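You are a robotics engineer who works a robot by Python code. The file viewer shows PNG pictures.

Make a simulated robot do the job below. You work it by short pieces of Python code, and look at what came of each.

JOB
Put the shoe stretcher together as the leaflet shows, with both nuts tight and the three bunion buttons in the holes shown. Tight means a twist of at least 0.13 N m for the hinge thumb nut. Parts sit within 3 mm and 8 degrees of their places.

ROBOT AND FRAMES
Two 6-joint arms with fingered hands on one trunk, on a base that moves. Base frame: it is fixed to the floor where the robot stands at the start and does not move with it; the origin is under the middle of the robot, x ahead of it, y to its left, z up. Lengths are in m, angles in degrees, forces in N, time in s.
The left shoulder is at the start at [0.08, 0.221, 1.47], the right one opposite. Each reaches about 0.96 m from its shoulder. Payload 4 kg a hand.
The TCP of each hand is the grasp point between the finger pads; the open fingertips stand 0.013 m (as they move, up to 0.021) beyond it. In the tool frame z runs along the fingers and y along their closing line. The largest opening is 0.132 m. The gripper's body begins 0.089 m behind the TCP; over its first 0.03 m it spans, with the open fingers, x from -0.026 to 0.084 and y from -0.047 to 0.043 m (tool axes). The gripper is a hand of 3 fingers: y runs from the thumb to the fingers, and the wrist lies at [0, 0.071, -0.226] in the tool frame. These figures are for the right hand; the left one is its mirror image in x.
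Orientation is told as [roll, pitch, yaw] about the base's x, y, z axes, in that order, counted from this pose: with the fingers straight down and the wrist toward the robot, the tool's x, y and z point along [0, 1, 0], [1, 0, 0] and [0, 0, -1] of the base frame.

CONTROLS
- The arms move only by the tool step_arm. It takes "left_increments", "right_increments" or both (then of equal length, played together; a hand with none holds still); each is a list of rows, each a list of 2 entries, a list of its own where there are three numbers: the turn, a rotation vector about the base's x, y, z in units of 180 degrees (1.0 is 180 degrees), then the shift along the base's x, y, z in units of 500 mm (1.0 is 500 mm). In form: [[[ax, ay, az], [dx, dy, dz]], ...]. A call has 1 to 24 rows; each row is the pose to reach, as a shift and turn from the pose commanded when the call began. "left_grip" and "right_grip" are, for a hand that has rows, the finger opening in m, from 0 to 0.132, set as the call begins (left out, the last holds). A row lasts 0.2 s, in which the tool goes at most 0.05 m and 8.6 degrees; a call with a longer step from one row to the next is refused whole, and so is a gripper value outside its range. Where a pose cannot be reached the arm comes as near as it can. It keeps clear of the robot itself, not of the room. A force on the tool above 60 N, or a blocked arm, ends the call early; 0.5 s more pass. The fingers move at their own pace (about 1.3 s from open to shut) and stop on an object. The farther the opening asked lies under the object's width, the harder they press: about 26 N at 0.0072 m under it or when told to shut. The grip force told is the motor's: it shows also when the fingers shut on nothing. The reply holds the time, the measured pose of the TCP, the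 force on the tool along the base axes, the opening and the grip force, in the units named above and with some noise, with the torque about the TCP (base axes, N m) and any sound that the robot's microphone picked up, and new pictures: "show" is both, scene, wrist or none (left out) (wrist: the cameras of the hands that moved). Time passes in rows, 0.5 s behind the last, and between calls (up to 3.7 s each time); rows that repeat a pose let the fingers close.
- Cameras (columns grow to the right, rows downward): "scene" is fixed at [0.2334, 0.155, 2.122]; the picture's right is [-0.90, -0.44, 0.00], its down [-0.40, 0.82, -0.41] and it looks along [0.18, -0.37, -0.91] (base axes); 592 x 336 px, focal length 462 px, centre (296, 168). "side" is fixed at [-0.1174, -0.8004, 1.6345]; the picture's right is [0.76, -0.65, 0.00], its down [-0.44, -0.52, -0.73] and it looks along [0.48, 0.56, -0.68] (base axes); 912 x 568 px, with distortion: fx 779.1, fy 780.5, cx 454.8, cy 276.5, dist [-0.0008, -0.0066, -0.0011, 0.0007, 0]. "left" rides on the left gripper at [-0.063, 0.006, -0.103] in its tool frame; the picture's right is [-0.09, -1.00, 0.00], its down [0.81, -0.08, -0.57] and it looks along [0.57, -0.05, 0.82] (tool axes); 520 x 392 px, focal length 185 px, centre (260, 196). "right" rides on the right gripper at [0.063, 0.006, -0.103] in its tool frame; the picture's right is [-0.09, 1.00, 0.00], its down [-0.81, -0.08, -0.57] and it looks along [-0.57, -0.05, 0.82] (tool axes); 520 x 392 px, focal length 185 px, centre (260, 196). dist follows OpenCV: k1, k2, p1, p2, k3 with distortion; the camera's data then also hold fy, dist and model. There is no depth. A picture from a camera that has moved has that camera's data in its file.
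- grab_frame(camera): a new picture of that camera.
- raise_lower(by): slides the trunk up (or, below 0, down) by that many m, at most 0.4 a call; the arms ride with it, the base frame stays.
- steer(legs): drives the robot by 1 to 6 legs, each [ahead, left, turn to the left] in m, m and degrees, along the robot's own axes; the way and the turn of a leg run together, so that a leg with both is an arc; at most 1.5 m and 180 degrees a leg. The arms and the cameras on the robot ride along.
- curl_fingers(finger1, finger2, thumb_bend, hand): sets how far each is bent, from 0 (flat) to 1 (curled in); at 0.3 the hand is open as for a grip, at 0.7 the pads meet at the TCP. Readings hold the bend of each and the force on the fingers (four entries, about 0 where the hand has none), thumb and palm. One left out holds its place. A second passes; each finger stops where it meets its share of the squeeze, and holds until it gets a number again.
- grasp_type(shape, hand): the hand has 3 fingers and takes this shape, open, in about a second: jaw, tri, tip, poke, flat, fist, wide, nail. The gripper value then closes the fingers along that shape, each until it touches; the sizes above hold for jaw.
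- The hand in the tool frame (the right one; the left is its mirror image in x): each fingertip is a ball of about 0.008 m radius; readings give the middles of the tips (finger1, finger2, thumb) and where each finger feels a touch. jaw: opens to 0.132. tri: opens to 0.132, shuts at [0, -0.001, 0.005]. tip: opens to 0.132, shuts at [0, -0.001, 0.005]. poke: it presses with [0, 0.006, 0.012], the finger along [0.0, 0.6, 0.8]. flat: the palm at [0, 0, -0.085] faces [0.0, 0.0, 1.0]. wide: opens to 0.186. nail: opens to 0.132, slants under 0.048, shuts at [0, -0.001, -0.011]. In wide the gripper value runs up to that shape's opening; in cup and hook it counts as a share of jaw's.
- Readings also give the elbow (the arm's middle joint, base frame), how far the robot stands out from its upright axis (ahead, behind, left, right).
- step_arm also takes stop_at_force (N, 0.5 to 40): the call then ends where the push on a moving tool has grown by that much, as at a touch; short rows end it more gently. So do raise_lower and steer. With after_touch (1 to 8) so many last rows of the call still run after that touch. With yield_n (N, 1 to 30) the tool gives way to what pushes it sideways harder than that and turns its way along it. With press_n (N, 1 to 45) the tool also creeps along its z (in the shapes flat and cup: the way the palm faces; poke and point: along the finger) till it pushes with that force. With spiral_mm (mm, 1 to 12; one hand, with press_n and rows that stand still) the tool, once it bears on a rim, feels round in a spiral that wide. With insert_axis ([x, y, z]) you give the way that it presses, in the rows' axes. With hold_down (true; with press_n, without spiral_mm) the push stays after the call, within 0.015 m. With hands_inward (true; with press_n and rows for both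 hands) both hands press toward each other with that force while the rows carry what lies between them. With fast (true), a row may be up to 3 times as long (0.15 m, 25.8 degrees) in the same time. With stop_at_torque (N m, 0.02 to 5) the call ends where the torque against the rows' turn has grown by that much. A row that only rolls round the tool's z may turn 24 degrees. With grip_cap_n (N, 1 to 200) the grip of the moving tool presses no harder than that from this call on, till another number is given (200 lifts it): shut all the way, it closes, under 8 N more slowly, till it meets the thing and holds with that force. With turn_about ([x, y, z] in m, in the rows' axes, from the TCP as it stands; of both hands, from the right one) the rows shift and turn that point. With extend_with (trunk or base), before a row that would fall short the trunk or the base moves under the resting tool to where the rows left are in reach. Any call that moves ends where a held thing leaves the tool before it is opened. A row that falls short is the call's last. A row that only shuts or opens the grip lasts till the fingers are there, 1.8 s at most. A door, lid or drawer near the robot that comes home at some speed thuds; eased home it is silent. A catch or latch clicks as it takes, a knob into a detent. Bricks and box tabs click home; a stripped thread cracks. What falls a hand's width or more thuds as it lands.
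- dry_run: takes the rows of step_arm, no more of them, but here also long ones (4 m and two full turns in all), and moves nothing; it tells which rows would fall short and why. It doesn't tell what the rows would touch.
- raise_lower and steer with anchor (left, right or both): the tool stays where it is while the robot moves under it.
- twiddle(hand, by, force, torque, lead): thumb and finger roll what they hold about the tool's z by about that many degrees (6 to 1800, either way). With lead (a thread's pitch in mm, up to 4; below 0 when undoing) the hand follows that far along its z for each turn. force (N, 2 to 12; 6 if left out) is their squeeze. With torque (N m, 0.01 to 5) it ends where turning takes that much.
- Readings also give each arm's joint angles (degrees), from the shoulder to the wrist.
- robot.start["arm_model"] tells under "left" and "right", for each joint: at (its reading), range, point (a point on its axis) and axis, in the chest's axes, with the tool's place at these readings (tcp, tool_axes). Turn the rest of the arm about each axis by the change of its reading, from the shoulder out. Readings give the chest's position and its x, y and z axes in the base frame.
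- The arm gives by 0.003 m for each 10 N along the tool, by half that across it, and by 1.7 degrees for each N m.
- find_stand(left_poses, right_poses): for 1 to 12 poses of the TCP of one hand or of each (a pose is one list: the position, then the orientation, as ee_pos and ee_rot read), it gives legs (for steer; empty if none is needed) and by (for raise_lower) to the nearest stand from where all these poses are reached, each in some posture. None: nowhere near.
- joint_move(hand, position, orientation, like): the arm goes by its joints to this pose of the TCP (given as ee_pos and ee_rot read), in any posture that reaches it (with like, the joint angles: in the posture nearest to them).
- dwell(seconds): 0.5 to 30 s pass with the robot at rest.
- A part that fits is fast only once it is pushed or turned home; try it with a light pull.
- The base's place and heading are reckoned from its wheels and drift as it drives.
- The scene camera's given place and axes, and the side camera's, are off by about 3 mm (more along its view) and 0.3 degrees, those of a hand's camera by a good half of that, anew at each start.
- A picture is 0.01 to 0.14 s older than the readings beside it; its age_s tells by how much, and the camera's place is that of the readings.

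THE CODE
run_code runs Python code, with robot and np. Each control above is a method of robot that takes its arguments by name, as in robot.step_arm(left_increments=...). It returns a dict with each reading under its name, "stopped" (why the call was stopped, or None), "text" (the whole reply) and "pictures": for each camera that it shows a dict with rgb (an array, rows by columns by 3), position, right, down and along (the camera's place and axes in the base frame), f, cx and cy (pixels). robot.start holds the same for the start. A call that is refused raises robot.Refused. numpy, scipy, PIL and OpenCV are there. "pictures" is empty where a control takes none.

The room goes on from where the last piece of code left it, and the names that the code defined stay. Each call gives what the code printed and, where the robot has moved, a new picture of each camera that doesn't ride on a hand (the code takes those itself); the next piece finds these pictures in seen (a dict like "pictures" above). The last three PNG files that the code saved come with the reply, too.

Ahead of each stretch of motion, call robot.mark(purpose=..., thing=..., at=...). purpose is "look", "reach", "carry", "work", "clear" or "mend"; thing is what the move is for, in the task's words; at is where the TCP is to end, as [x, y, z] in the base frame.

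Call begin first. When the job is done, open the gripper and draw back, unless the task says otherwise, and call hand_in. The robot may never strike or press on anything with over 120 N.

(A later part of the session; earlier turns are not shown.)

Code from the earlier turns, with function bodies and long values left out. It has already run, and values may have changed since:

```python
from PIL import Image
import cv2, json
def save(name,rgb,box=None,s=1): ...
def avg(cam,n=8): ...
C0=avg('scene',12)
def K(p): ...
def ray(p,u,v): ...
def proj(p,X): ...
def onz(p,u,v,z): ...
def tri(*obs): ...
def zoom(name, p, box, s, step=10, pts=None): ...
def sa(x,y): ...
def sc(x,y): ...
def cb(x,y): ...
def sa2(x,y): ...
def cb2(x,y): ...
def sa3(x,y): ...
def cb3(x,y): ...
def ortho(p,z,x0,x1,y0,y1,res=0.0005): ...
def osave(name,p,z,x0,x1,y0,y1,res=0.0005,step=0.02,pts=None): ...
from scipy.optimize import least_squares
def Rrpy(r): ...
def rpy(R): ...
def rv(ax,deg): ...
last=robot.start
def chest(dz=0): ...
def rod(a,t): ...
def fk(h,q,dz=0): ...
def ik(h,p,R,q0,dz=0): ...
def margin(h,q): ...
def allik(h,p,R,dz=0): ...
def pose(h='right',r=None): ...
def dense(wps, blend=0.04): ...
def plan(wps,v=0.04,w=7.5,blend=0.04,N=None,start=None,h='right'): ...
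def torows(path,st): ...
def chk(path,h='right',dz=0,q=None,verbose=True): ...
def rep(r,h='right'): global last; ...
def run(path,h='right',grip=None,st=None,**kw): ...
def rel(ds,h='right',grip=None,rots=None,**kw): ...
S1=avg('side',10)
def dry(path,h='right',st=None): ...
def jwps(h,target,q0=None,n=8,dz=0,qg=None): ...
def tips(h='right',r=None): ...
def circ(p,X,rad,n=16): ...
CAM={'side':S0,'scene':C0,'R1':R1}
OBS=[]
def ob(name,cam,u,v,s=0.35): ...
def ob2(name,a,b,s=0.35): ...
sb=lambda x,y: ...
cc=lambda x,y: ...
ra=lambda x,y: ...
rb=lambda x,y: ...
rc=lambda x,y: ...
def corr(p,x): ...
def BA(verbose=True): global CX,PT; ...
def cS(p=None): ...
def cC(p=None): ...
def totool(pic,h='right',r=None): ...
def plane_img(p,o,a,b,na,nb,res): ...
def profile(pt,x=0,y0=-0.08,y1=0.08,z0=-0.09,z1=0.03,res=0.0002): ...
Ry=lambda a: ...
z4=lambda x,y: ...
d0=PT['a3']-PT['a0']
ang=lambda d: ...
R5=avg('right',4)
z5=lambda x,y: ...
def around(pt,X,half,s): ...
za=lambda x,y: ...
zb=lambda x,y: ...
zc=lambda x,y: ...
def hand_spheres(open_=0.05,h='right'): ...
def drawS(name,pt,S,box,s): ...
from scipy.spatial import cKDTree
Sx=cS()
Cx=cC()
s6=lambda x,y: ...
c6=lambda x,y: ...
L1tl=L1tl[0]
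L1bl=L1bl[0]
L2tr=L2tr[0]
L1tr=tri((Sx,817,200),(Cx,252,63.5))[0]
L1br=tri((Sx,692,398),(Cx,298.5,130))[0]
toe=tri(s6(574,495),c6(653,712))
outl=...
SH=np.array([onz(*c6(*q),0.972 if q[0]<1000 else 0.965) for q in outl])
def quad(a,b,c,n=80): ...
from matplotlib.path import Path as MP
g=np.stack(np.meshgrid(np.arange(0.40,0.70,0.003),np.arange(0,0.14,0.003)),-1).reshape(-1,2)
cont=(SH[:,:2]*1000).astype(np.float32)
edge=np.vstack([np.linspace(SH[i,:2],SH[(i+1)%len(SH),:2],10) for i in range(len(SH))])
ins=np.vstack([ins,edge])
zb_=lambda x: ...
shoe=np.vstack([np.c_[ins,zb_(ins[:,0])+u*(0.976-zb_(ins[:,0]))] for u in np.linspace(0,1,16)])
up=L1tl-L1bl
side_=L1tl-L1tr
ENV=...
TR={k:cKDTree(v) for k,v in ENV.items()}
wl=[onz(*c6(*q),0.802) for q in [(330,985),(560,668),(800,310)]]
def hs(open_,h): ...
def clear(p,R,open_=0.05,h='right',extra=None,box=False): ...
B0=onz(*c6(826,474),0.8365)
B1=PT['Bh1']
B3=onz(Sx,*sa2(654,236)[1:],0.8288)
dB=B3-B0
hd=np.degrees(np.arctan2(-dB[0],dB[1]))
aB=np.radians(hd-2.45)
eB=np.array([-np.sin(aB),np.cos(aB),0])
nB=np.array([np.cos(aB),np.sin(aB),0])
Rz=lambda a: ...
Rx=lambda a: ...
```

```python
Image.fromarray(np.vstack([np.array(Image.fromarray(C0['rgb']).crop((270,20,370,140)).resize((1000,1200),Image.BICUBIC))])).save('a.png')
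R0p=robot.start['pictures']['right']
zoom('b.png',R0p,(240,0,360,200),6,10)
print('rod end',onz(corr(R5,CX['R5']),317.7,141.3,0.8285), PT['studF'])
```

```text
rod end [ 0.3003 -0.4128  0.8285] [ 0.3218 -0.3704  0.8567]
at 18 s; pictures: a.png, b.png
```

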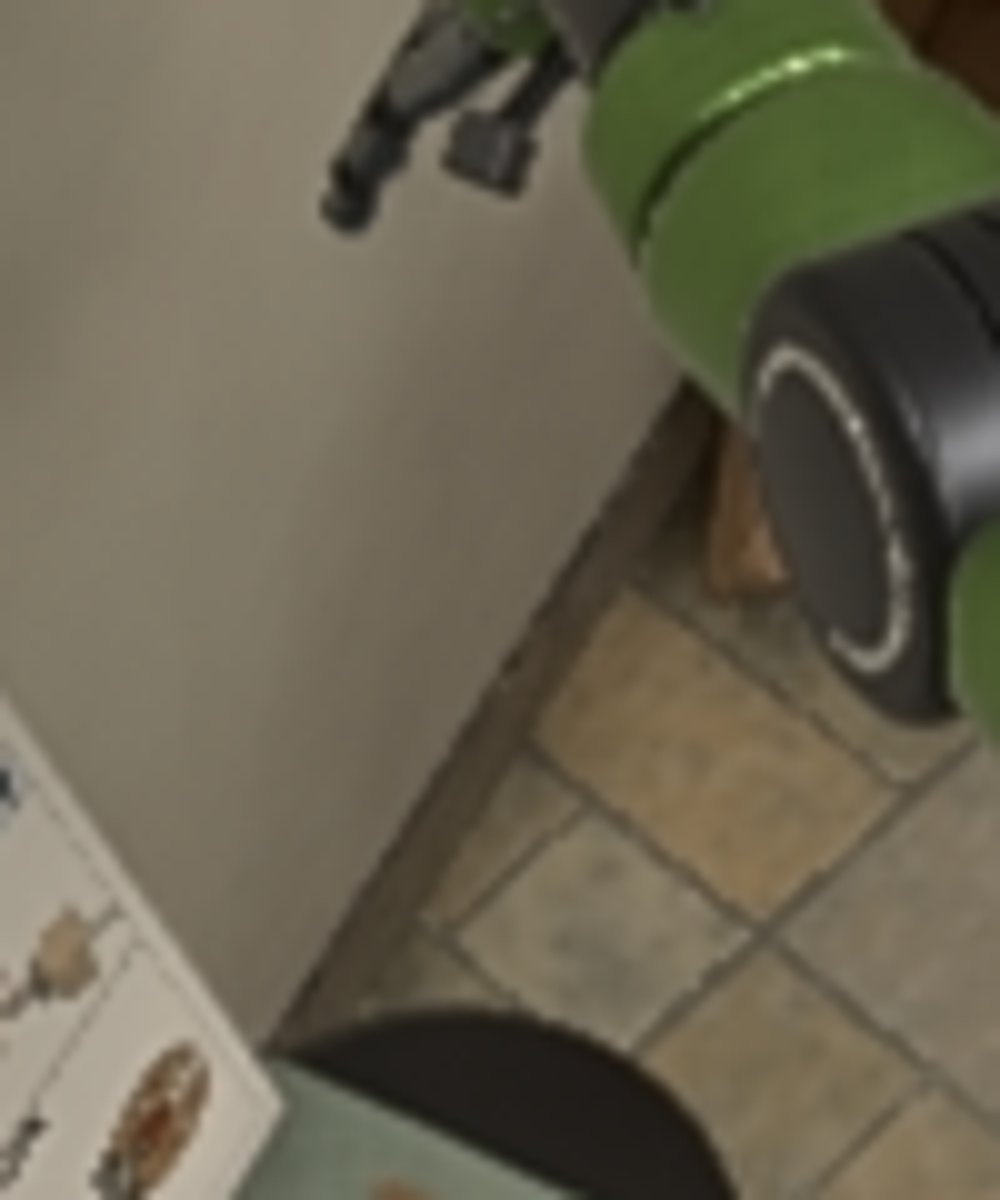

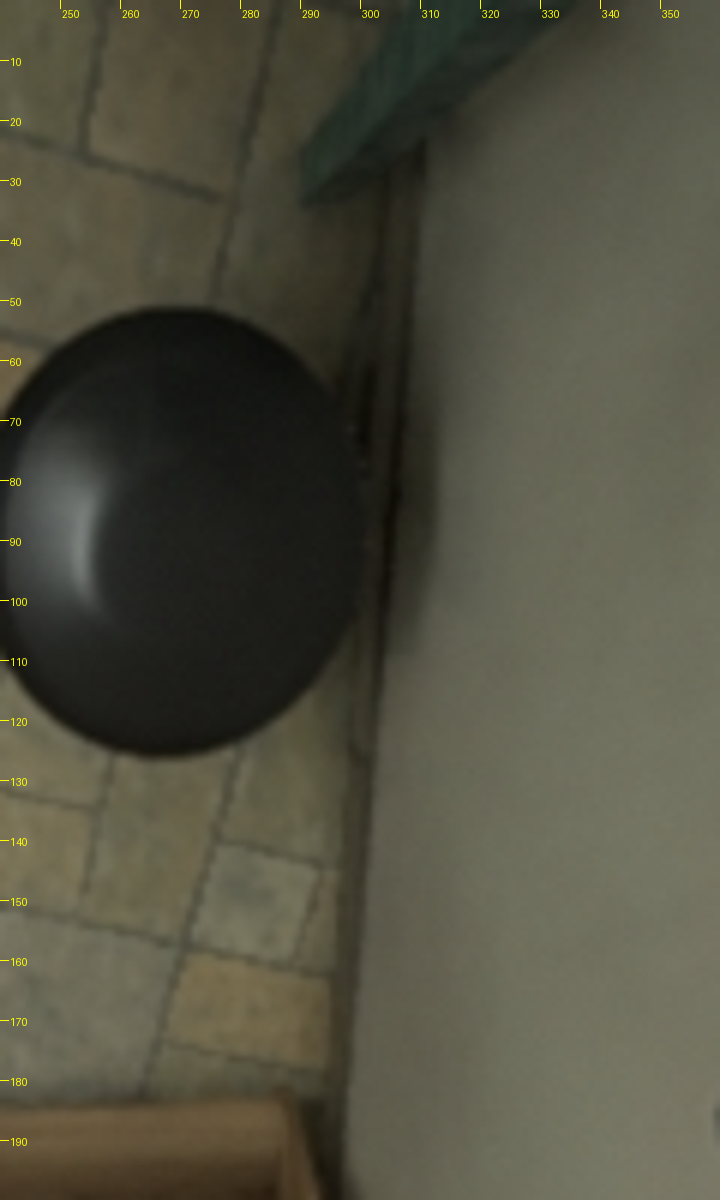

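```python
for q in [(322.8,94.2),(312,111.5)]: X=onz(Cx,*q,0);print(X,X[0]-0.047*X[1])
for q in [(295.7,160),(303.5,30)]: X=onz(R0p,*q,0);print(X,X[0]-0.047*X[1])
for z in(0.07,0.09):
    print([round(X[0]-0.047*X[1],3) for X in [onz(Cx,321,85,z),onz(Cx,298,123,z),onz(R0p,300,160,z),onz(R0p,310.5,30,z)]])
WALL=0.775
def dists(p,R,S):
    X=S[:,:3]@R.T+p
    return np.array([(t.query(X)[0]-S[:,3]).min() for t in TR.values()]+[(WALL+0.047*X[:,1]-X[:,0]-S[:,3]).min()])
RBg=Rx(7)@Rrpy([0,0,182]);GB=B0+0.054*eB-0.012*nB;GB[2]=0.8235
print(GB,rpy(RBg))
Bw=[np.r_[B0+s_*eB+t_*nB-[0,0,B0[2]-0.817],r_] for s_,t_,r_ in [(0.002,-0.003,.017),(0.02,-0.006,.02),(0.04,-0.011,.018),(0.06,-0.011,.02),(0.08,-0.009,.021),(0.1,-0.005,.018),(0.118,0.002,.012)]]
Bt=np.array([np.r_[RBg.T@(b[:3]-GB),b[3]] for b in Bw])
from scipy.optimize import minimize
def best(z,x0,S,h='right',wreg=1.0):
    sc_=np.array([0.01,0.01,5,5,5])
    def mk(x): x=x*sc_;return np.array([x[0],x[1],z]),Ry(x[3])@Rx(x[2])@Rrpy([0,0,x[4]])
    def f(x):
        d=dists(*mk(x),S)*1e3;return np.sum(np.exp(-d/5))*10+wreg*0.02*np.sum((x-x0/sc_)**2)
    s=minimize(f,x0/sc_,method='Powell',options={'xtol':0.05,'ftol':1e-3});return s.x*sc_,dists(*mk(s.x),S)*1e3
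for nm,S in(('down',hs(0.056,'right')),('up',np.vstack([hs(0.036,'right'),Bt]))):
    x=np.array([GB[0],GB[1],7,0,182.]);print(nm)
    for z in np.arange(0.86,1.05,0.025):
        x,d=best(z,x,S);print(round(z,3),x.round(3),d.round(0))
```

```text
[ 0.7202 -1.1801  0.    ] 0.7756260966548154
[ 0.7263 -1.0547  0.    ] 0.7759014234452499
[ 0.7239 -1.1558  0.    ] 0.7781880874595524
[ 0.7488 -0.5025  0.    ] 0.7724345948676717
[np.float64(0.793), np.float64(0.789), np.float64(0.792), np.float64(0.79)]
[np.float64(0.787), np.float64(0.783), np.float64(0.788), np.float64(0.786)]
[ 0.6928 -0.0018  0.8235] [  -6.9958    0.2437 -178.0149]
down
0.86 [  0.682  -0.009  10.662   5.68  188.258] [ 22.  22. 171.  22.]
0.885 [  0.676  -0.009  11.594   8.495 197.918] [ 26.  21. 173.  29.]
0.91 [  0.682  -0.011   9.364   8.966 207.696] [ 33.  24. 174.  27.]
0.935 [  0.678  -0.004  -2.763   7.288 213.403] [ 28.  26. 148.  28.]
0.96 [  0.676  -0.006  -7.326   4.517 214.97 ] [ 31.  33. 145.  34.]
0.985 [  0.675  -0.01   -8.058   3.185 215.032] [ 35.  42. 149.  38.]
1.01 [  0.674  -0.01   -8.057   2.355 214.496] [ 42.  54. 150.  41.]
1.035 [  0.673  -0.01   -8.072   1.884 214.236] [ 58.  62. 151.  43.]
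up
0.86 [  0.695  -0.018   9.804  -2.499 186.98 ] [ 26.  19. 154.  20.]
0.885 [  0.692  -0.013  13.67   -3.941 200.087] [ 31.  18. 136.  28.]
0.91 [  0.702  -0.019  13.676  -3.892 200.062] [ 23.  14. 141.  18.]
0.935 [  0.702  -0.014  -8.947 -13.225 202.11 ] [ 20.  23. 142.  27.]
0.96 [  0.706  -0.028 -14.462 -20.893 198.932] [ 26.  38. 150.  28.]
0.985 [  0.709  -0.027 -14.809 -23.985 197.466] [ 28.  29. 151.  27.]
1.01 [  0.713  -0.017 -14.68  -27.19  196.994] [ 28.  27. 141.  26.]
1.035 [  0.709  -0.006 -15.003 -28.52  197.043] [ 33.  30. 127.  31.]
at 18 s; pictures: none, as the robot has not moved
```

```python
WALL=0.786
N2=PT['nut2'].copy();print(N2,PT['ring'])
pN=np.r_[N2[:2],0.8135]
for h in('right','left'):
    S=hs(0.028,h);res=[]
    for yaw in range(0,360,15):
        bb=None
        for tilt in(0,4,8,12,16):
            for az in range(0,360,30):
                R=rv([-np.sin(np.radians(az)),np.cos(np.radians(az)),0],tilt)@Rrpy([0,0,yaw]) if tilt else Rrpy([0,0,yaw])
                d=dists(pN,R,S).min()*1e3
                if bb is None or d>bb[0]: bb=(round(d),tilt,az)
            if tilt==0: d0=bb[0];d0b=round(dists(pN,R,S[:-3]).min()*1e3)
            if bb[0]>=9: break
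        res.append((yaw,d0,d0b,bb))
    print(h);[print('  ',x) for x in res]
```

```text
[0.6669 0.1244 0.812 ] [ 0.6082 -0.0018  0.8145]
right
   (0, -10, -10, (-9, 4, 60))
   (15, -13, -13, (-8, 4, 30))
   (30, -20, -20, (-11, 4, 0))
   (45, -37, -37, (-11, 8, 330))
   (60, -43, -43, (-10, 16, 30))
   (75, -28, -28, (-12, 16, 300))
   (90, -12, -12, (-10, 4, 120))
   (105, -12, -12, (-6, 12, 120))
   (120, -13, -13, (-12, 8, 300))
   (135, -12, -12, (-12, 12, 120))
   (150, -13, -13, (-9, 16, 330))
   (165, -14, -14, (-5, 16, 0))
   (180, -20, -20, (3, 16, 0))
   (195, -26, -26, (13, 16, 30))
   (210, -29, -29, (8, 16, 30))
   (225, -29, -29, (5, 16, 30))
   (240, -29, -29, (4, 16, 60))
   (255, -29, -29, (10, 16, 60))
   (270, -29, -29, (14, 16, 60))
   (285, -25, -25, (9, 12, 60))
   (300, -18, -18, (5, 16, 60))
   (315, -11, -11, (-1, 12, 60))
   (330, -9, -5, (-4, 12, 90))
   (345, -9, -6, (-8, 8, 90))
left
   (0, -10, -10, (-7, 4, 60))
   (15, -13, -13, (-8, 4, 30))
   (30, -20, -20, (-10, 12, 60))
   (45, -37, -37, (-10, 16, 60))
   (60, -43, -43, (-10, 16, 30))
   (75, -28, -28, (-11, 16, 300))
   (90, -12, -12, (-10, 4, 120))
   (105, -10, -10, (-5, 8, 120))
   (120, -10, -7, (-2, 12, 120))
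   (135, -10, -5, (-3, 16, 120))
   (150, -9, -6, (-2, 16, 0))
   (165, -12, -12, (6, 16, 0))
   (180, -20, -20, (9, 12, 30))
   (195, -26, -26, (7, 16, 30))
   (210, -29, -29, (-2, 16, 120))
   (225, -29, -29, (2, 16, 90))
   (240, -29, -29, (8, 16, 60))
   (255, -29, -29, (10, 16, 60))
   (270, -29, -29, (14, 16, 60))
   (285, -25, -25, (1, 16, 90))
   (300, -18, -18, (-12, 4, 60))
   (315, -12, -12, (-12, 16, 120))
   (330, -13, -13, (-11, 8, 300))
   (345, -13, -13, (-10, 4, 300))
at 18 s; pictures: none, as the robot has not moved
```

```python
def armclear(h,q,dz):
    _,_,P=fk(h,q,dz);E,Wr,Sh=P[3],P[5],P[1]
    S=np.vstack([np.c_[np.linspace(E,Wr,10),np.interp(np.linspace(0,1,10),[0,0.3,0.45,0.8,1],[0.075,0.055,0.042,0.045,0.052])],np.c_[np.linspace(Sh,E,6),np.full(6,0.07)]])
    return min((t.query(S[:,:3])[0]-S[:,3]).min() for t in TR.values())*1e3
def ik1(h,p,R,dz):
    # closed form: wrist centre, then numeric polish from the geometric guess
    c,C=chest(dz);sg=1 if h=='left' else -1
    Wc=p+R@np.array([0,0.0695,-0.226]);d=Wc-(c+[0.075,sg*0.221,0]);L=np.linalg.norm(d)
    if L>0.712 or L<0.25: return []
    az=np.degrees(np.arctan2(d[1],d[0]));out=[]
    el=np.degrees(np.arccos(np.clip((L*L-0.377**2-0.344**2)/(2*0.377*0.344),-1,1)))
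    j2=np.degrees(np.arctan2(np.hypot(d[0],d[1]),-d[2]))-el*0.48-6
    for g in([0,-80,-90],[0,-80,90],[90,-80,0],[-90,-80,0]):
        q,e=ik(h,p,R,[sg*az,j2,0,el+10]+g,dz);q=(q+180)%360-180
        if e<1e-3 and q[3]>0:
            if q[5]>0: q[4]+=180;q[5]*=-1;q[6]+=180;q=(q+180)%360-180
            return [q]
    return []
for h in('right','left'):
    S=hs(0.028,h);print(h)
    for yaw in range(0,360,10):
        for tilt in (-45,-35,-28,-22,-16,16,22,28,35,45):
            for side in (0,):
                R=Rrpy([0,0,yaw])@rv([0,1,0],tilt)@rv([1,0,0],side);d=dists(pN,R,S)*1e3
                if d.min()>=6:
                    o=[]
                    for dz in(-0.1,-0.2,-0.3,-0.4):
                        for q in ik1(h,pN,R,dz): o.append((dz,q[3:].round(0).tolist(),round(armclear(h,q,dz))))
                    print('  ',yaw,tilt,side,d.round(0),o[:2])
```

```text
right
   220 -45 0 [19. 17. 81. 17.] [(-0.4, [44.0, 53.0, -72.0, 166.0], -7)]
   230 -35 0 [ 9. 39. 83. 12.] [(-0.4, [40.0, 48.0, -76.0, 157.0], 16)]
left
at 18 s; pictures: none, as the robot has not moved
```

```python
def boxpts(x0,x1,y0,y1,z0,z1,d=0.005):
    return np.stack(np.meshgrid(np.arange(x0,x1+1e-6,d),np.arange(y0,y1+1e-6,d),np.arange(z1,z0-1e-6,-d)),-1).reshape(-1,3)
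ENV['low']=np.vstack([boxpts(0.44,0.56,0.035,0.122,0.81,0.814),boxpts(0.45,0.50,0.055,0.10,0.81,0.89),boxpts(0.27,0.575,0.175,0.55,0.825,0.83),boxpts(0.39,0.54,-0.09,-0.01,0.815,0.82),boxpts(0.26,0.38,-0.035,0.16,0.825,0.83)])
TR={k:cKDTree(v) for k,v in ENV.items()}
out=[]
for h in('left','right'):
    S=hs(0.026,h)
    for yaw in range(0,360,5):
        for tilt in list(range(-70,71,5)):
            for side in (-8,-4,0,4,8):
                R=Rrpy([0,0,yaw])@rv([0,1,0],tilt)@rv([1,0,0],side);p=np.r_[N2[:2],0.8115]-R@[0,0,0.005]
                d=dists(p,R,S)*1e3
                if d.min()>=5: out.append((h,yaw,tilt,side,d.round(0),p,R))
print(len(out))
for h in('left','right'):
    o=[x for x in out if x[0]==h];o.sort(key=lambda x:-x[4].min())
    for x in o[:14]:
        ks=[(dz,q.round(0).tolist(),round(armclear(h,q,dz))) for dz in(-0.15,-0.25,-0.35) for q in ik1(h,x[5],x[6],dz)]
        print(x[:5],ks[:2])
```

```text
285
('left', 140, 70, 8, array([ 90., 221.,  25.,  63.,  30.])) []
('left', 155, 70, -8, array([ 87., 221.,  28.,  65.,  23.])) []
('left', 0, 70, -8, array([22., 24., 79., 43., 24.])) []
('left', 200, -70, -8, array([23., 27., 82., 78., 22.])) []
('left', 355, 70, -4, array([22., 23., 79., 43., 27.])) []
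('left', 145, 65, 0, array([ 87., 220.,  21.,  65.,  21.])) []
('left', 145, 70, 4, array([ 89., 222.,  21.,  62.,  31.])) []
('left', 350, 70, 0, array([21., 21., 78., 43., 30.])) []
('left', 150, 70, -4, array([ 88., 221.,  31.,  65.,  20.])) []
('left', 205, -70, -4, array([23., 30., 83., 78., 19.])) []
('left', 345, 70, 4, array([21., 19., 78., 43., 33.])) []
('left', 140, 65, 4, array([ 89., 220.,  25.,  65.,  18.])) []
('left', 150, 65, -4, array([ 86., 221.,  18.,  65.,  24.])) []
('left', 145, 70, 0, array([ 89., 220.,  34.,  66.,  17.])) []
('right', 140, 70, 8, array([ 90., 221.,  25.,  63.,  30.])) []
('right', 215, -70, 8, array([52., 24., 83., 76., 28.])) []
('right', 155, 70, -8, array([ 87., 221.,  28.,  65.,  23.])) []
('right', 200, -70, -8, array([56., 27., 82., 78., 22.])) []
('right', 145, 65, 0, array([ 87., 220.,  21.,  65.,  21.])) []
('right', 145, 70, 4, array([ 89., 222.,  21.,  62.,  31.])) []
('right', 150, 70, -4, array([ 88., 221.,  31.,  65.,  20.])) []
('right', 210, -70, 4, array([52., 20., 82., 75., 31.])) []
('right', 210, -65, 0, array([46., 21., 83., 77., 20.])) []
('right', 205, -70, -4, array([55., 30., 83., 78., 19.])) []
('right', 140, 65, 4, array([ 88., 220.,  25.,  65.,  18.])) []
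('right', 150, 65, -4, array([ 86., 221.,  18.,  65.,  24.])) []
('right', 205, -65, -4, array([47., 18., 82., 77., 22.])) []
('right', 145, 70, 0, array([ 89., 220.,  34.,  66.,  17.])) []
at 18 s; pictures: none, as the robot has not moved
```

```python
good=[]
for x in out:
    h=x[0];Wc=x[5]+x[6]@np.array([0,0.0695,-0.226])
    if Wc[0]>0.68 or Wc[2]<0.86: continue
    for dz in(-0.2,-0.3,-0.4):
        for q in ik1(h,x[5],x[6],dz):
            ac=armclear(h,q,dz)
            if ac>10 and margin(h,q)>0: good.append((x[:5],dz,q.round(0).tolist(),round(ac),Wc.round(2)))
good.sort(key=lambda g:-g[0][4].min())
for g_ in good[:20]: print(g_)
print()
for h in('left','right'):
  for yaw,tilt in[(70,45),(80,45),(80,55),(80,62),(90,55),(90,62),(70,-45),(80,-45),(80,-55),(80,-62),(90,-55),(90,-62),(260,55),(260,-55)]:
    R=Rrpy([0,0,yaw])@rv([0,1,0],tilt);p=np.r_[N2[:2],0.8115]-R@[0,0,0.005]
    if R[0,2]>0: print(h,yaw,tilt,R[:,2].round(2),(dists(p,R,hs(0.026,h))*1e3).round(0),(dists(p,R,hs(0.026,h)[:-3])*1e3).round(0))
```

```text
(('right', 155, -70, -8, array([16., 23., 70., 21., 79.])), -0.2, [-19.0, 23.0, 0.0, 45.0, 110.0, -13.0, 145.0], 21, array([ 0.54, -0.06,  0.89]))
(('right', 155, -70, -8, array([16., 23., 70., 21., 79.])), -0.3, [-19.0, 17.0, 0.0, 72.0, 37.0, -20.0, -140.0], 21, array([ 0.54, -0.06,  0.89]))
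(('right', 160, -70, -4, array([16., 20., 71., 20., 79.])), -0.2, [-18.0, 24.0, 0.0, 44.0, 113.0, -14.0, 141.0], 20, array([ 0.54, -0.07,  0.89]))
(('right', 160, -70, -4, array([16., 20., 71., 20., 79.])), -0.3, [-18.0, 17.0, 0.0, 72.0, 42.0, -20.0, -146.0], 20, array([ 0.54, -0.07,  0.89]))
(('right', 165, -70, 0, array([16., 17., 71., 19., 78.])), -0.2, [-18.0, 24.0, 0.0, 43.0, 116.0, -16.0, 136.0], 16, array([ 0.54, -0.07,  0.89]))
(('right', 165, -70, 0, array([16., 17., 71., 19., 78.])), -0.3, [-18.0, 17.0, 0.0, 71.0, 47.0, -20.0, -152.0], 16, array([ 0.54, -0.07,  0.89]))
(('right', 170, -70, 4, array([16., 13., 71., 17., 77.])), -0.2, [-18.0, 25.0, 0.0, 41.0, 118.0, -18.0, 132.0], 13, array([ 0.55, -0.07,  0.89]))
(('right', 170, -70, 4, array([16., 13., 71., 17., 77.])), -0.3, [-18.0, 18.0, 0.0, 70.0, 52.0, -20.0, -159.0], 13, array([ 0.55, -0.07,  0.89]))
(('right', 160, -65, -8, array([12., 15., 71., 40., 74.])), -0.2, [-18.0, 25.0, 0.0, 46.0, 81.0, -17.0, 169.0], 15, array([ 0.56, -0.07,  0.91]))
(('right', 160, -65, -8, array([12., 15., 71., 40., 74.])), -0.3, [-18.0, 19.0, 0.0, 72.0, 37.0, -28.0, -144.0], 15, array([ 0.56, -0.07,  0.91]))
(('right', 160, -65, -8, array([12., 15., 71., 40., 74.])), -0.4, [-18.0, 20.0, 0.0, 87.0, 25.0, -42.0, -130.0], 15, array([ 0.56, -0.07,  0.91]))
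(('right', 170, -70, 8, array([12., 27., 70., 14., 81.])), -0.2, [-19.0, 22.0, 0.0, 45.0, 130.0, -14.0, 121.0], 14, array([ 0.53, -0.06,  0.89]))
(('right', 170, -70, 8, array([12., 27., 70., 14., 81.])), -0.3, [-19.0, 16.0, 0.0, 72.0, 43.0, -16.0, -149.0], 14, array([ 0.53, -0.06,  0.89]))
(('right', 150, -70, -8, array([11., 41., 68., 21., 85.])), -0.2, [-21.0, 20.0, 0.0, 49.0, 121.0, -6.0, 136.0], 21, array([ 0.52, -0.05,  0.89]))
(('right', 150, -70, -8, array([11., 41., 68., 21., 85.])), -0.3, [-21.0, 15.0, 0.0, 75.0, 18.0, -18.0, -120.0], 21, array([ 0.52, -0.05,  0.89]))
(('right', 155, -70, -4, array([11., 38., 69., 20., 84.])), -0.2, [-20.0, 21.0, 0.0, 48.0, 124.0, -8.0, 132.0], 20, array([ 0.53, -0.05,  0.89]))
(('right', 155, -70, -4, array([11., 38., 69., 20., 84.])), -0.3, [-20.0, 15.0, 0.0, 74.0, 23.0, -17.0, -126.0], 20, array([ 0.53, -0.05,  0.89]))
(('right', 160, -70, 0, array([11., 34., 69., 19., 83.])), -0.2, [-20.0, 21.0, 0.0, 47.0, 126.0, -10.0, 128.0], 18, array([ 0.53, -0.06,  0.89]))
(('right', 160, -70, 0, array([11., 34., 69., 19., 83.])), -0.3, [-20.0, 15.0, 0.0, 74.0, 29.0, -17.0, -133.0], 18, array([ 0.53, -0.06,  0.89]))
(('right', 165, -70, 4, array([11., 31., 70., 17., 82.])), -0.2, [-20.0, 22.0, 0.0, 46.0, 128.0, -12.0, 125.0], 17, array([ 0.53, -0.06,  0.89]))

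left 70 -45 [ 0.66 -0.24 -0.71] [ -9. 176.   0.  27. 103.] [ -9. 176.   0.  35. 103.]
left 80 -45 [ 0.7  -0.12 -0.71] [-19. 168.   9.  30. 106.] [-19. 168.   9.  30. 106.]
left 80 -55 [ 0.81 -0.14 -0.57] [-12. 169.   8.  15. 107.] [-12. 169.   8.  15. 107.]
left 80 -62 [ 0.87 -0.15 -0.47] [ -3. 170.   8.   3. 109.] [ -3. 170.   8.   3. 109.]
left 90 -55 [ 0.82 -0.   -0.57] [-19. 162.  17.  16. 111.] [-19. 162.  17.  16. 111.]
left 90 -62 [ 0.88 -0.   -0.47] [-10. 162.  16.   7. 112.] [-10. 162.  16.   9. 112.]
left 260 55 [ 0.81 -0.14 -0.57] [-50. 168.  10.  -2. 113.] [-50. 168.  10.  -2. 113.]
right 70 -45 [ 0.66 -0.24 -0.71] [ -9. 176.   0.   1. 103.] [ -9. 176.   0.   1. 103.]
right 80 -45 [ 0.7  -0.12 -0.71] [-19. 168.   9.  13. 106.] [-19. 168.   9.  13. 106.]
right 80 -55 [ 0.81 -0.14 -0.57] [-12. 169.   8.   7. 107.] [-12. 169.   8.   7. 107.]
right 80 -62 [ 0.87 -0.15 -0.47] [ -3. 170.   8.   3. 109.] [ -3. 170.   8.   3. 109.]
right 90 -55 [ 0.82 -0.   -0.57] [-19. 162.  17.  -2. 111.] [-19. 162.  17.  -2. 111.]
right 90 -62 [ 0.88 -0.   -0.47] [-10. 162.  16.  -2. 112.] [-10. 162.  16.  -2. 112.]
right 260 55 [ 0.81 -0.14 -0.57] [-50. 168.  10.  -2. 113.] [-50. 168.  10.  -2. 113.]
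at 18 s; pictures: none, as the robot has not moved
```

```python
def mkpose(z,x): return np.array([x[0],x[1],z]),Ry(x[3])@Rx(x[2])@Rrpy([0,0,x[4]])
def optpath(zs,x0,S,h,dz,q0,w=1.0,yawmax=None):
    # x0: fixed first pose (x,y,roll,pitch,yaw); the rest is optimised for clearance and smoothness
    sc_=np.array([0.004,0.004,2,2,3]);n=len(zs)
    def f(v):
        X=np.vstack([x0,v.reshape(n-1,5)*sc_]);res=[]
        for i in range(1,n):
            for u in(0.5,1):
                d=dists(*mkpose(zs[i-1]+u*(zs[i]-zs[i-1]),X[i-1]+u*(X[i]-X[i-1])),S)*1e3
                res+=list(np.maximum(0,24-d)*0.5)
            if yawmax: res.append(max(0,X[i,4]-yawmax)*2)
        D=np.diff(X/sc_,axis=0);return np.r_[res,w*0.35*D.ravel(),w*0.5*np.diff(D,axis=0).ravel()]
    s=least_squares(f,np.tile(x0/sc_,n-1),diff_step=None,jac='2-point',max_nfev=40,x_scale=1.0)
    X=np.vstack([x0,s.x.reshape(n-1,5)*sc_]);W=[mkpose(z,x) for z,x in zip(zs,X)];q=q0
    for z,x,w_ in zip(zs,X,W):
        q,e=ik(h,*w_,q,dz);print(round(z,3),x.round(3),(dists(*w_,S)*1e3).round(0),q.round(0),round(margin(h,q)),round(armclear(h,q,dz)),'' if e<1e-3 else 'ERR')
    return W
x0=np.array([GB[0],GB[1],7,0,182.]);qB=ik1('right',GB,RBg,-0.16)[0]
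zs=np.array([0.8235,0.85,0.88,0.91,0.94,0.97,1.0,1.03])
Wd=optpath(zs,x0,hs(0.056,'right'),'right',-0.16,qB,yawmax=190)
Wu=optpath(np.r_[zs,1.06],x0,np.vstack([hs(0.036,'right'),Bt]),'right',-0.16,qB,yawmax=190)
```

```text
0.824 [  0.693  -0.002   7.      0.    182.   ] [ 13.  31. 159.  84.  27.] [ -19.   34.    0.   47.   -9.  -41. -156.] 16 35 
0.85 [  0.689  -0.017   4.431   9.69  184.302] [ 25.  30. 168. 100.  23.] [ -17.   40.    0.   42.   -3.  -52. -164.] 8 32 
0.88 [  0.684  -0.023  -1.573  16.404 187.658] [ 26.  27. 159. 116.  25.] [ -18.   46.    0.   37.   -4.  -60. -169.] 3 42 
0.91 [  0.679  -0.024  -8.478  21.183 190.05 ] [ 24.  24. 144. 134.  24.] [ -19.   52.    0.   31.   -6.  -66. -172.] 0 73 
0.94 [  0.676  -0.023 -13.799  24.147 190.076] [ 25.  24. 130. 155.  24.] [ -21.   56.    0.   27.  -10.  -71. -173.] -1 105 
0.97 [  0.674  -0.023 -16.558  25.609 190.001] [ 31.  33. 125. 172.  24.] [ -22.   57.    0.   30.  -11.  -77. -174.] -2 132 
1.0 [  0.673  -0.022 -18.077  26.407 189.96 ] [ 44.  50. 127. 188.  25.] [ -22.   57.    0.   34.  -12.  -82. -176.] -4 157 
1.03 [  0.672  -0.022 -19.098  26.941 189.933] [ 61.  70. 136. 208.  25.] [ -22.   58.    0.   38.  -13.  -87. -177.] -5 182 
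0.824 [  0.693  -0.002   7.      0.    182.   ] [ 13.  31. 154.  92.  32.] [ -19.   34.    0.   47.   -9.  -41. -156.] 16 35 
0.85 [  0.694  -0.018   2.034   8.378 184.205] [ 26.  33. 160. 112.  24.] [ -18.   41.    0.   41.   -7.  -51. -162.] 10 38 
0.88 [  0.693  -0.026  -6.436  12.401 188.026] [ 27.  27. 151. 121.  24.] [ -19.   45.    0.   39.  -10.  -58. -168.] 4 57 
0.91 [  0.693  -0.031 -15.499  12.97  190.064] [ 24.  24. 135. 130.  24.] [ -22.   48.    0.   38.  -16.  -64. -170.] 2 91 
0.94 [  0.696  -0.033 -23.766   9.707 190.015] [ 25.  33. 120. 146.  24.] [ -24.   47.    0.   43.  -25.  -69. -171.] 1 129 
0.97 [  0.699  -0.03  -31.526   5.159 189.268] [ 24.  28. 105. 165.  24.] [ -28.   47.    0.   46.  -35.  -71. -169.] 3 122 
1.0 [  0.702  -0.023 -37.52    1.545 189.602] [ 24.  23.  93. 186.  24.] [ -30.   47.    0.   47.  -42.  -73. -169.] 3 121 
1.03 [  0.703  -0.017 -41.107  -0.561 190.   ] [ 24.  26.  90. 207.  24.] [ -32.   48.    0.   49.  -45.  -76. -170.] 2 132 
1.06 [  0.704  -0.014 -43.513  -1.979 190.003] [ 35.  39.  98. 228.  24.] [ -33.   49.    0.   50.  -48.  -78. -172.] 0 148
at 18 s; pictures: none, as the robot has not moved
```

```python
def optpath(zs,x0,S,h,dz,q0,w=1.0,yawmax=None,thr=18):
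    sc_=np.array([0.004,0.004,2,2,3]);n=len(zs)
    def f(v):
        X=np.vstack([x0,v.reshape(n-1,5)*sc_]);res=[]
        for i in range(1,n):
            for u in(0.5,1):
                d=dists(*mkpose(zs[i-1]+u*(zs[i]-zs[i-1]),X[i-1]+u*(X[i]-X[i-1])),S)*1e3
                res+=list(np.maximum(0,thr-d)*0.5)
            if yawmax: res.append(max(0,X[i,4]-yawmax)*2)
        D=np.diff(X/sc_,axis=0);return np.r_[res,w*0.35*D.ravel(),w*0.5*np.diff(D,axis=0).ravel()]
    s=least_squares(f,np.tile(x0/sc_,n-1),jac='2-point',max_nfev=40)
    X=np.vstack([x0,s.x.reshape(n-1,5)*sc_]);W=[mkpose(z,x) for z,x in zip(zs,X)];q=q0
    for z,x,w_ in zip(zs,X,W):
        q,e=ik(h,*w_,q,dz);print(round(z,3),x.round(3),(dists(*w_,S)*1e3).round(0),q.round(0),round(margin(h,q)),round(armclear(h,q,dz)),'' if e<1e-3 else 'ERR')
    return W
RBg=Rx(8)@Rrpy([0,0,182]);Bt=np.array([np.r_[RBg.T@(b[:3]-GB),b[3]] for b in Bw])
x0=np.array([GB[0],GB[1],8,0,182.])
Wd=optpath(zs,x0,hs(0.056,'right'),'right',-0.17,qB,yawmax=184,w=1.5,thr=19)
Wu=optpath(np.r_[zs,1.06],x0,np.vstack([hs(0.036,'right'),Bt]),'right',-0.17,qB,yawmax=186,w=1.5,thr=19)
```

```text
0.824 [  0.693  -0.002   8.      0.    182.   ] [ 15.  31. 160.  84.  27.] [ -19.   33.    0.   50.   -7.  -43. -157.] 15 37 
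0.85 [  0.693  -0.013   2.611   6.369 183.426] [ 19.  27. 159. 101.  22.] [ -19.   38.    0.   47.   -8.  -53. -161.] 11 45 
0.88 [  0.692  -0.02   -3.219  12.058 184.034] [ 19.  22. 152. 118.  19.] [ -19.   44.    0.   43.  -10.  -61. -163.] 9 57 
0.91 [  0.691  -0.023  -8.973  16.58  184.142] [ 18.  19. 141. 138.  18.] [ -20.   50.    0.   37.  -13.  -67. -165.] 7 82 
0.94 [  0.689  -0.023 -13.223  18.821 184.081] [ 21.  19. 131. 160.  18.] [ -21.   52.    0.   37.  -15.  -72. -166.] 6 111 
0.97 [  0.687  -0.023 -15.45   19.748 184.002] [ 29.  31. 127. 179.  19.] [ -22.   53.    0.   40.  -17.  -78. -168.] 4 136 
1.0 [  0.687  -0.023 -16.675  20.257 183.959] [ 41.  51. 131. 194.  19.] [ -22.   54.    0.   44.  -17.  -83. -170.] 2 160 
1.03 [  0.686  -0.023 -17.497  20.597 183.93 ] [ 63.  64. 140. 212.  20.] [ -23.   54.    0.   47.  -18.  -87. -171.] 1 183 
0.824 [  0.693  -0.002   8.      0.    182.   ] [ 15.  31. 154.  92.  32.] [ -19.   33.    0.   50.   -7.  -43. -157.] 15 37 
0.85 [  0.697  -0.011   2.143   4.367 183.872] [ 20.  28. 156. 110.  24.] [ -19.   38.    0.   48.   -9.  -51. -161.] 11 49 
0.88 [  0.7    -0.017  -4.379   7.42  185.503] [ 19.  22. 146. 128.  20.] [ -20.   42.    0.   47.  -12.  -58. -163.] 9 65 
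0.91 [  0.7    -0.021 -10.623   8.872 186.141] [ 18.  18. 135. 140.  18.] [ -22.   44.    0.   47.  -16.  -64. -165.] 7 92 
0.94 [  0.701  -0.022 -15.096   8.113 186.018] [ 20.  21. 126. 155.  19.] [ -23.   45.    0.   51.  -20.  -69. -166.] 6 119 
0.97 [  0.702  -0.022 -17.857   6.402 185.099] [ 18.  31. 123. 175.  19.] [ -24.   44.    0.   55.  -24.  -73. -166.] 6 145 
1.0 [  0.703  -0.02  -19.516   4.972 184.882] [ 19.  22. 125. 196.  19.] [ -25.   45.    0.   59.  -26.  -77. -168.] 4 169 
1.03 [  0.704  -0.016 -20.493   4.117 185.495] [ 23.  19. 130. 217.  19.] [ -26.   46.    0.   62.  -27.  -80. -169.] 3 184 
1.06 [  0.704  -0.013 -21.131   3.521 185.995] [ 44.  22. 136. 232.  19.] [ -26.   47.    0.   64.  -27.  -83. -171.] 1 190
at 18 s; pictures: none, as the robot has not moved
```

```python
def onwall(p,u,v,off=0):
    o,d=ray(p,u,v);n=np.array([1,-0.047,0]);return o+d*(WALL-off-n@o)/(n@d)
sw=np.array([onwall(Cx,*q,0.006) for q in[(116,128),(131,147),(107,178),(90,160)]]);print('switch',sw)
ENV['switch']=boxpts(0.765,0.771,sw[:,1].min(),sw[:,1].max(),sw[:,2].min(),sw[:,2].max());TR={k:cKDTree(v) for k,v in ENV.items()}
p0,R0=pose()
path=[(p0+[0,0,0.0005],R0),(p0+[0,0,0.002],R0)]+plan([(p0+[0,0,0.03],R0),(p0+[0.02,0.0,0.07],Ry(-4)@Rz(22)@R0)],v=0.025,blend=0.015)
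print(len(path),dry(path))
robot.mark(purpose='clear',thing='near toe half',at=(p0+[0.02,0,0.07]).tolist())
r=run(path,grip=0.056)
R6=avg('right',4);r6=last;S6=avg('side',4)
zoom('a.png',R6,(0,0,520,392),2.8,20)
```

```text
switch [[ 0.775  -0.1072  1.2875]
 [ 0.7748 -0.1099  1.1968]
 [ 0.7789 -0.0236  1.196 ]
 [ 0.7789 -0.0235  1.2875]]
8 every row is in reach
t 21.6 stopped None
  ee_pos [0.2886, -0.4421, 0.8908];  ee_rot [-1.4, -3.1, 25.6];  force [-0.4, -0.4, -0.2];  moment [0.01, -0.02, -0.01];  gripper_width 0.0558;  grasp_force 0.0;  finger forces [0.0, 0.0, 0.0, 0.1, 0.0, 0.0];  fingertips [[0.0125, 0.0366, 0.005], [-0.0122, 0.0363, 0.0052], [0.0007, -0.0372, 0.0037]];  joint angles [36.8, -7.5, 0.0, 89.1, -33.0, -98.0, -61.7]; chest [0.0031, 0.0027, 1.5842]
  | right joints allow a turn about the tool's z of: [40.0, -100.0]
at 22 s; pictures: scene, side, a.png
```

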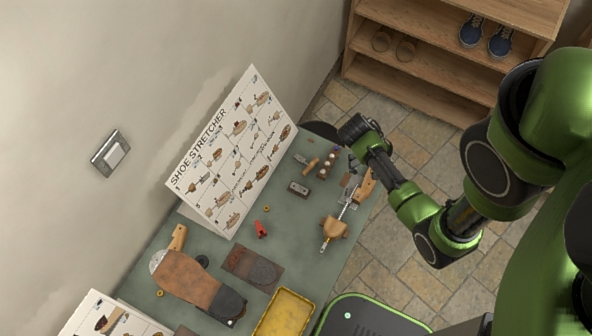

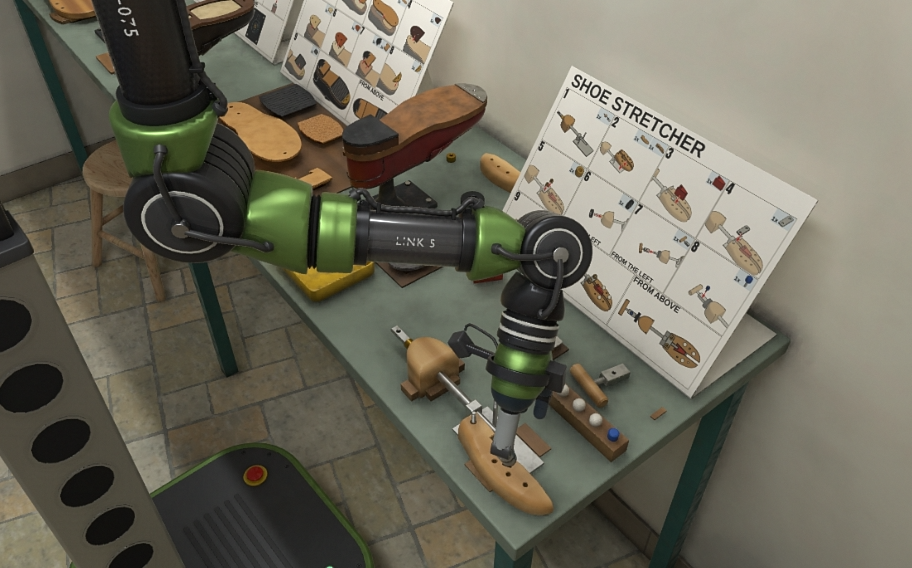

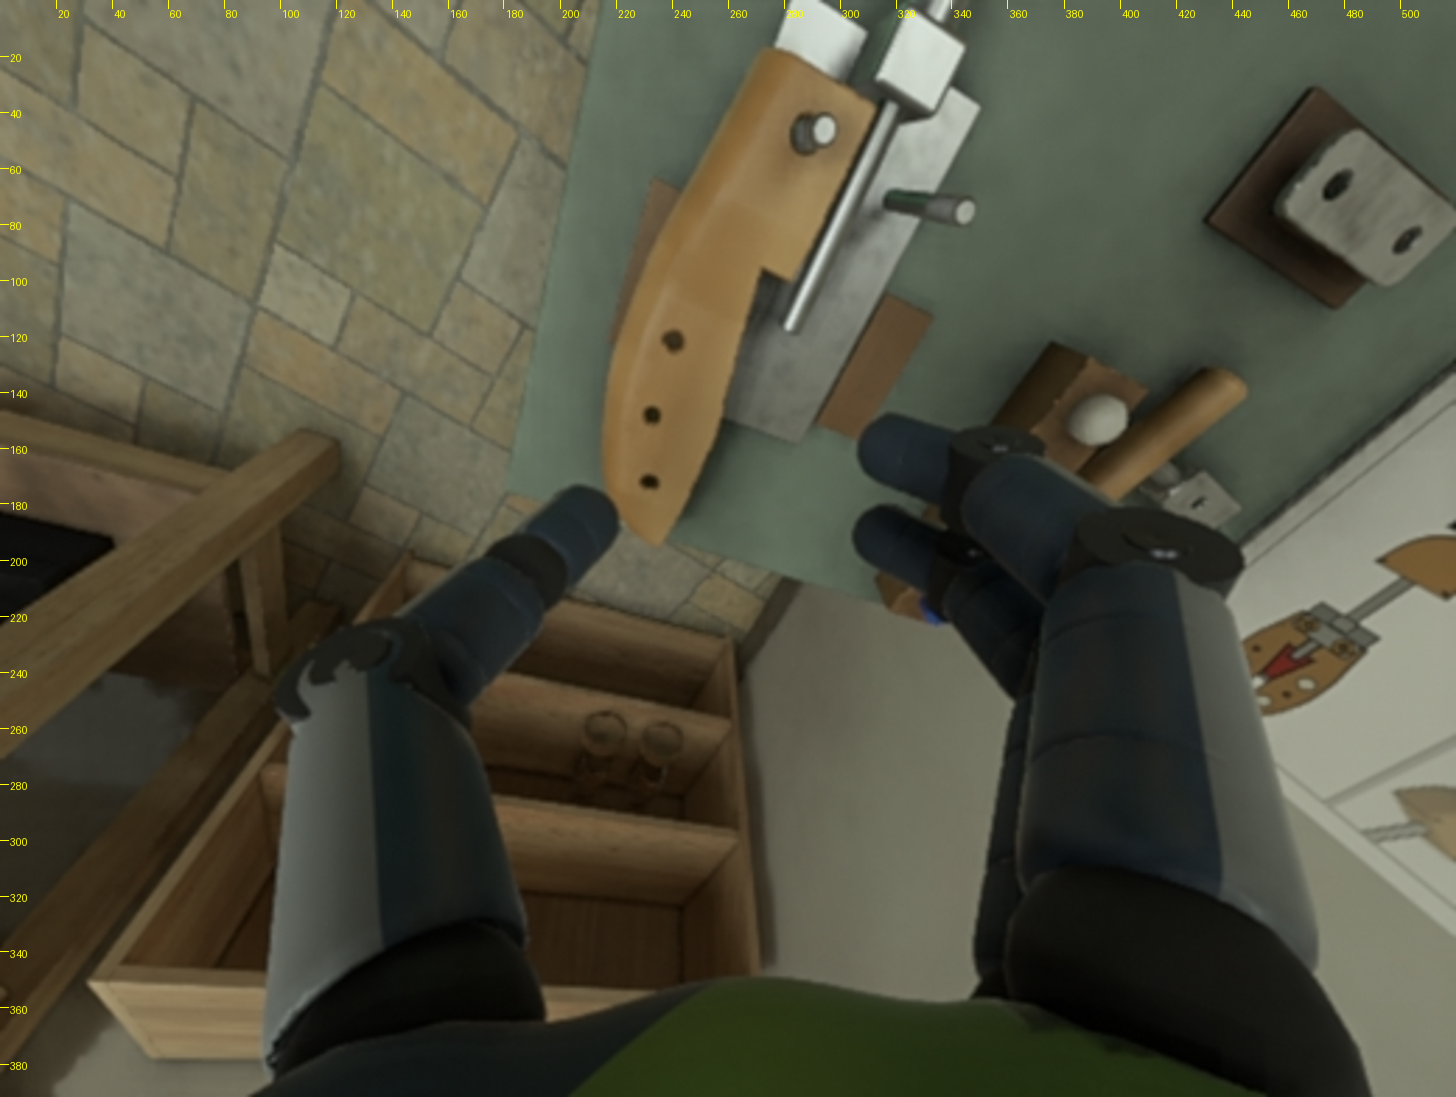

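```python
def cen(pic,u,v,r,dark=True,it=3):
    g=cv2.resize(pic['rgb'].astype(np.float32).mean(2),None,fx=4,fy=4,interpolation=cv2.INTER_CUBIC)
    for _ in range(it):
        x0,y0=int((u-r)*4),int((v-r)*4);w=g[max(y0,0):y0+int(8*r),max(x0,0):x0+int(8*r)];x0=max(x0,0);y0=max(y0,0)
        yy,xx=np.mgrid[:w.shape[0],:w.shape[1]];xx=(xx+x0+.5)/4;yy=(yy+y0+.5)/4;rr=np.hypot(xx-u,yy-v)
        if not dark: w=-w
        lo=np.percentile(w[rr<r*0.6],8);hi=np.median(w[(rr>r*0.8)&(rr<r)]);m=((w<(lo+hi)/2)&(rr<r)).astype(np.uint8)
        n,lab=cv2.connectedComponents(m);k=max(range(1,n),key=lambda i:((lab==i)*(rr<r*0.6)).sum())
        cs=cv2.findContours((lab==k).astype(np.uint8),cv2.RETR_EXTERNAL,cv2.CHAIN_APPROX_NONE)[0];mm=np.zeros_like(m);cv2.fillConvexPoly(mm,cv2.convexHull(np.vstack(cs)),1)
        u,v=xx[mm>0].mean(),yy[mm>0].mean()
    return float(u),float(v)
CAM['R6']=R6
OBS[:]=[o for o in OBS if not(o[0]=='studN' and o[1]=='side')]
for n,q,r_,dk in[('studN',(294.5,46.5),8,False),('studF',(344.5,75.5),6,False),('An1',(240.5,122),7,True),('An2',(233,148),6,True),('An3',(232,172),6,True),('b1',(392.3,150),15,False),('st_n',(478,66),10,True),('st_f',(502.5,85.5),9,True)]:
    c=cen(R6,*q,r_,dk);print(n,c);ob(n,'R6',*c,0.5 if n[0]!='s' or n[1:3]=='tu' else 0.9)
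ob('tapeF1','R6',333,113,0.6);ob('pl_ft','R6',285,158,0.7);ob('pl_fh','R6',350,38,0.7)
for n,q in[('An1',(495.7,460.9)),('An2',(508.9,474)),('An3',(525.9,484.6))]:
    c=cen(S6,*q,4.5);print(n,c);ob(n,'side',*c)
c=cen(S6,473.6,412.5,3,False);print(c);ob('studN','side',*c,0.5)
BA()
for n in('studN','studF','An1','An2','An3','post','tang'):print(n,PT[n])
print(np.linalg.norm(PT['studF']-PT['studN']),'A heading',ang(PT['An3']-PT['studN'])+2.45)
def evalpath(path,h,S,dz=0,q=None):
    qs=chk(path,h,dz,q,verbose=False)
    print('n',len(path),'margin',[round(margin(h,q)) for q in qs]);print(' clear',[round(dists(p,R,S).min()*1e3) for p,R in path],'arm',round(min(armclear(h,q,dz) for q in qs)));return qs
HB=(np.array([0.645,-0.03,1.19]),Ry(12)@Rx(-14)@Rrpy([0,0,172]))
pr=plan([([0.40,-0.30,1.03],Rrpy([0,0,85])),([0.55,-0.12,1.16],Ry(6)@Rx(-7)@Rrpy([0,0,140])),HB],w=7.6,blend=0.1)
qs=evalpath(pr,'right',hs(0.056,'right'));print(qs[-1],dry(pr))
LW=(np.array([0.48,0.34,1.25]),Rrpy([0,0,-85]))
pl=plan(jwps('left',LW,n=5,qg=[20,10,0,100,-40,-95,-110]),N=len(pr),h='left',blend=0.1)
qs=evalpath(pl,'left',hs(0.13,'left'));print(qs[-1],dry(pl,'left'));print([p.round(2).tolist() for p,R in pl[::3]])
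```

```text
studN (294.5854449938195, 46.476977750309025)
studF (344.8623158756138, 75.82753682487726)
An1 (240.53927640156454, 121.92389178617992)
An2 (232.96842379958247, 148.45746346555325)
An3 (232.0897201946472, 172.2168491484185)
b1 (394.387488292226, 150.95430065563534)
st_n (477.5054932735426, 66.42029147982063)
st_f (502.40540935672516, 85.89166666666667)
An1 (494.40728782287823, 461.2430811808118)
An2 (508.27536900369006, 474.3261070110701)
An3 (525.3200171821305, 484.8036941580756)
(473.37193251533745, 412.1127300613497)
rms 0.49356442307462794
side [ 1.7  0.8 -2.3] [-0.14 -0.14  0.13]
scene [-0.7 -0.5  1. ] [-0.17 -0.04  0.08]
R1 [-0.3 -0.6 -0.7] [-0.08  0.06  0.09]
R4 [-0.4 -0.7  0.5] [-0.01  0.03 -0.05]
R5 [-0.3  0.1 -1.1] [-0.01  0.07 -0.01]
R6 [-0.5  0.1 -0.7] [-0.03  0.14 -0.05]
studN [ 0.2847 -0.3691  0.8589]
studF [ 0.3218 -0.3706  0.8571]
An1 [ 0.2693 -0.4252  0.8323]
An2 [ 0.2695 -0.4493  0.8324]
An3 [ 0.275  -0.4726  0.8326]
post [ 0.304  -0.3485  0.8366]
tang [ 0.3116 -0.1794  0.8315]
0.03717468990908512 A heading -2.8927062568658544
n 22 margin [16, 15, 14, 14, 13, 12, 12, 11, 11, 11, 10, 10, 10, 11, 12, 13, 14, 16, 18, 17, 14, 12]
 clear [227, 225, 224, 223, 223, 223, 223, 222, 221, 220, 212, 201, 190, 179, 168, 155, 140, 114, 91, 68, 53, 46] arm 150
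[ -24.9301   39.641     0.       72.8854  -26.42    -91.8321 -159.7596] every row is in reach
n 22 margin [1, -1, -1, -2, -2, -3, -3, -4, -4, -4, -5, -5, -6, -6, -7, -7, -8, -8, -9, -9, -9, -10]
 clear [161, 152, 143, 135, 128, 123, 120, 118, 118, 120, 123, 129, 136, 146, 158, 172, 187, 204, 223, 241, 254, 260] arm 278
[   6.465    18.93      0.      120.1205  -51.4104 -124.5971 -127.3428] left hand would fall short: row 2, 3, 4, 5, 6, 7, 8, 9, 10, 11, 12, 13, 14, 15, 16, 17, 18, 19, 20, 21, 22 (row 2: joint 5 at its end (1 is at the shoulder); short by 0.017 m and 4.0 degrees; no clear posture reaches the last pose from here; it does with the base -0.2 m ahead and 0.0 to the left; it does with the tool turned by [12.0, -10.0, 0.0] degrees about the base axes; with extend_with the robot looks for a place from which the rows are in reach)
[[0.53, 0.68, 1.16], [0.57, 0.63, 1.17], [0.59, 0.59, 1.18], [0.59, 0.53, 1.19], [0.58, 0.48, 1.2], [0.56, 0.42, 1.22], [0.51, 0.37, 1.24], [0.48, 0.34, 1.25]]
at 22 s; pictures: scene, side
```

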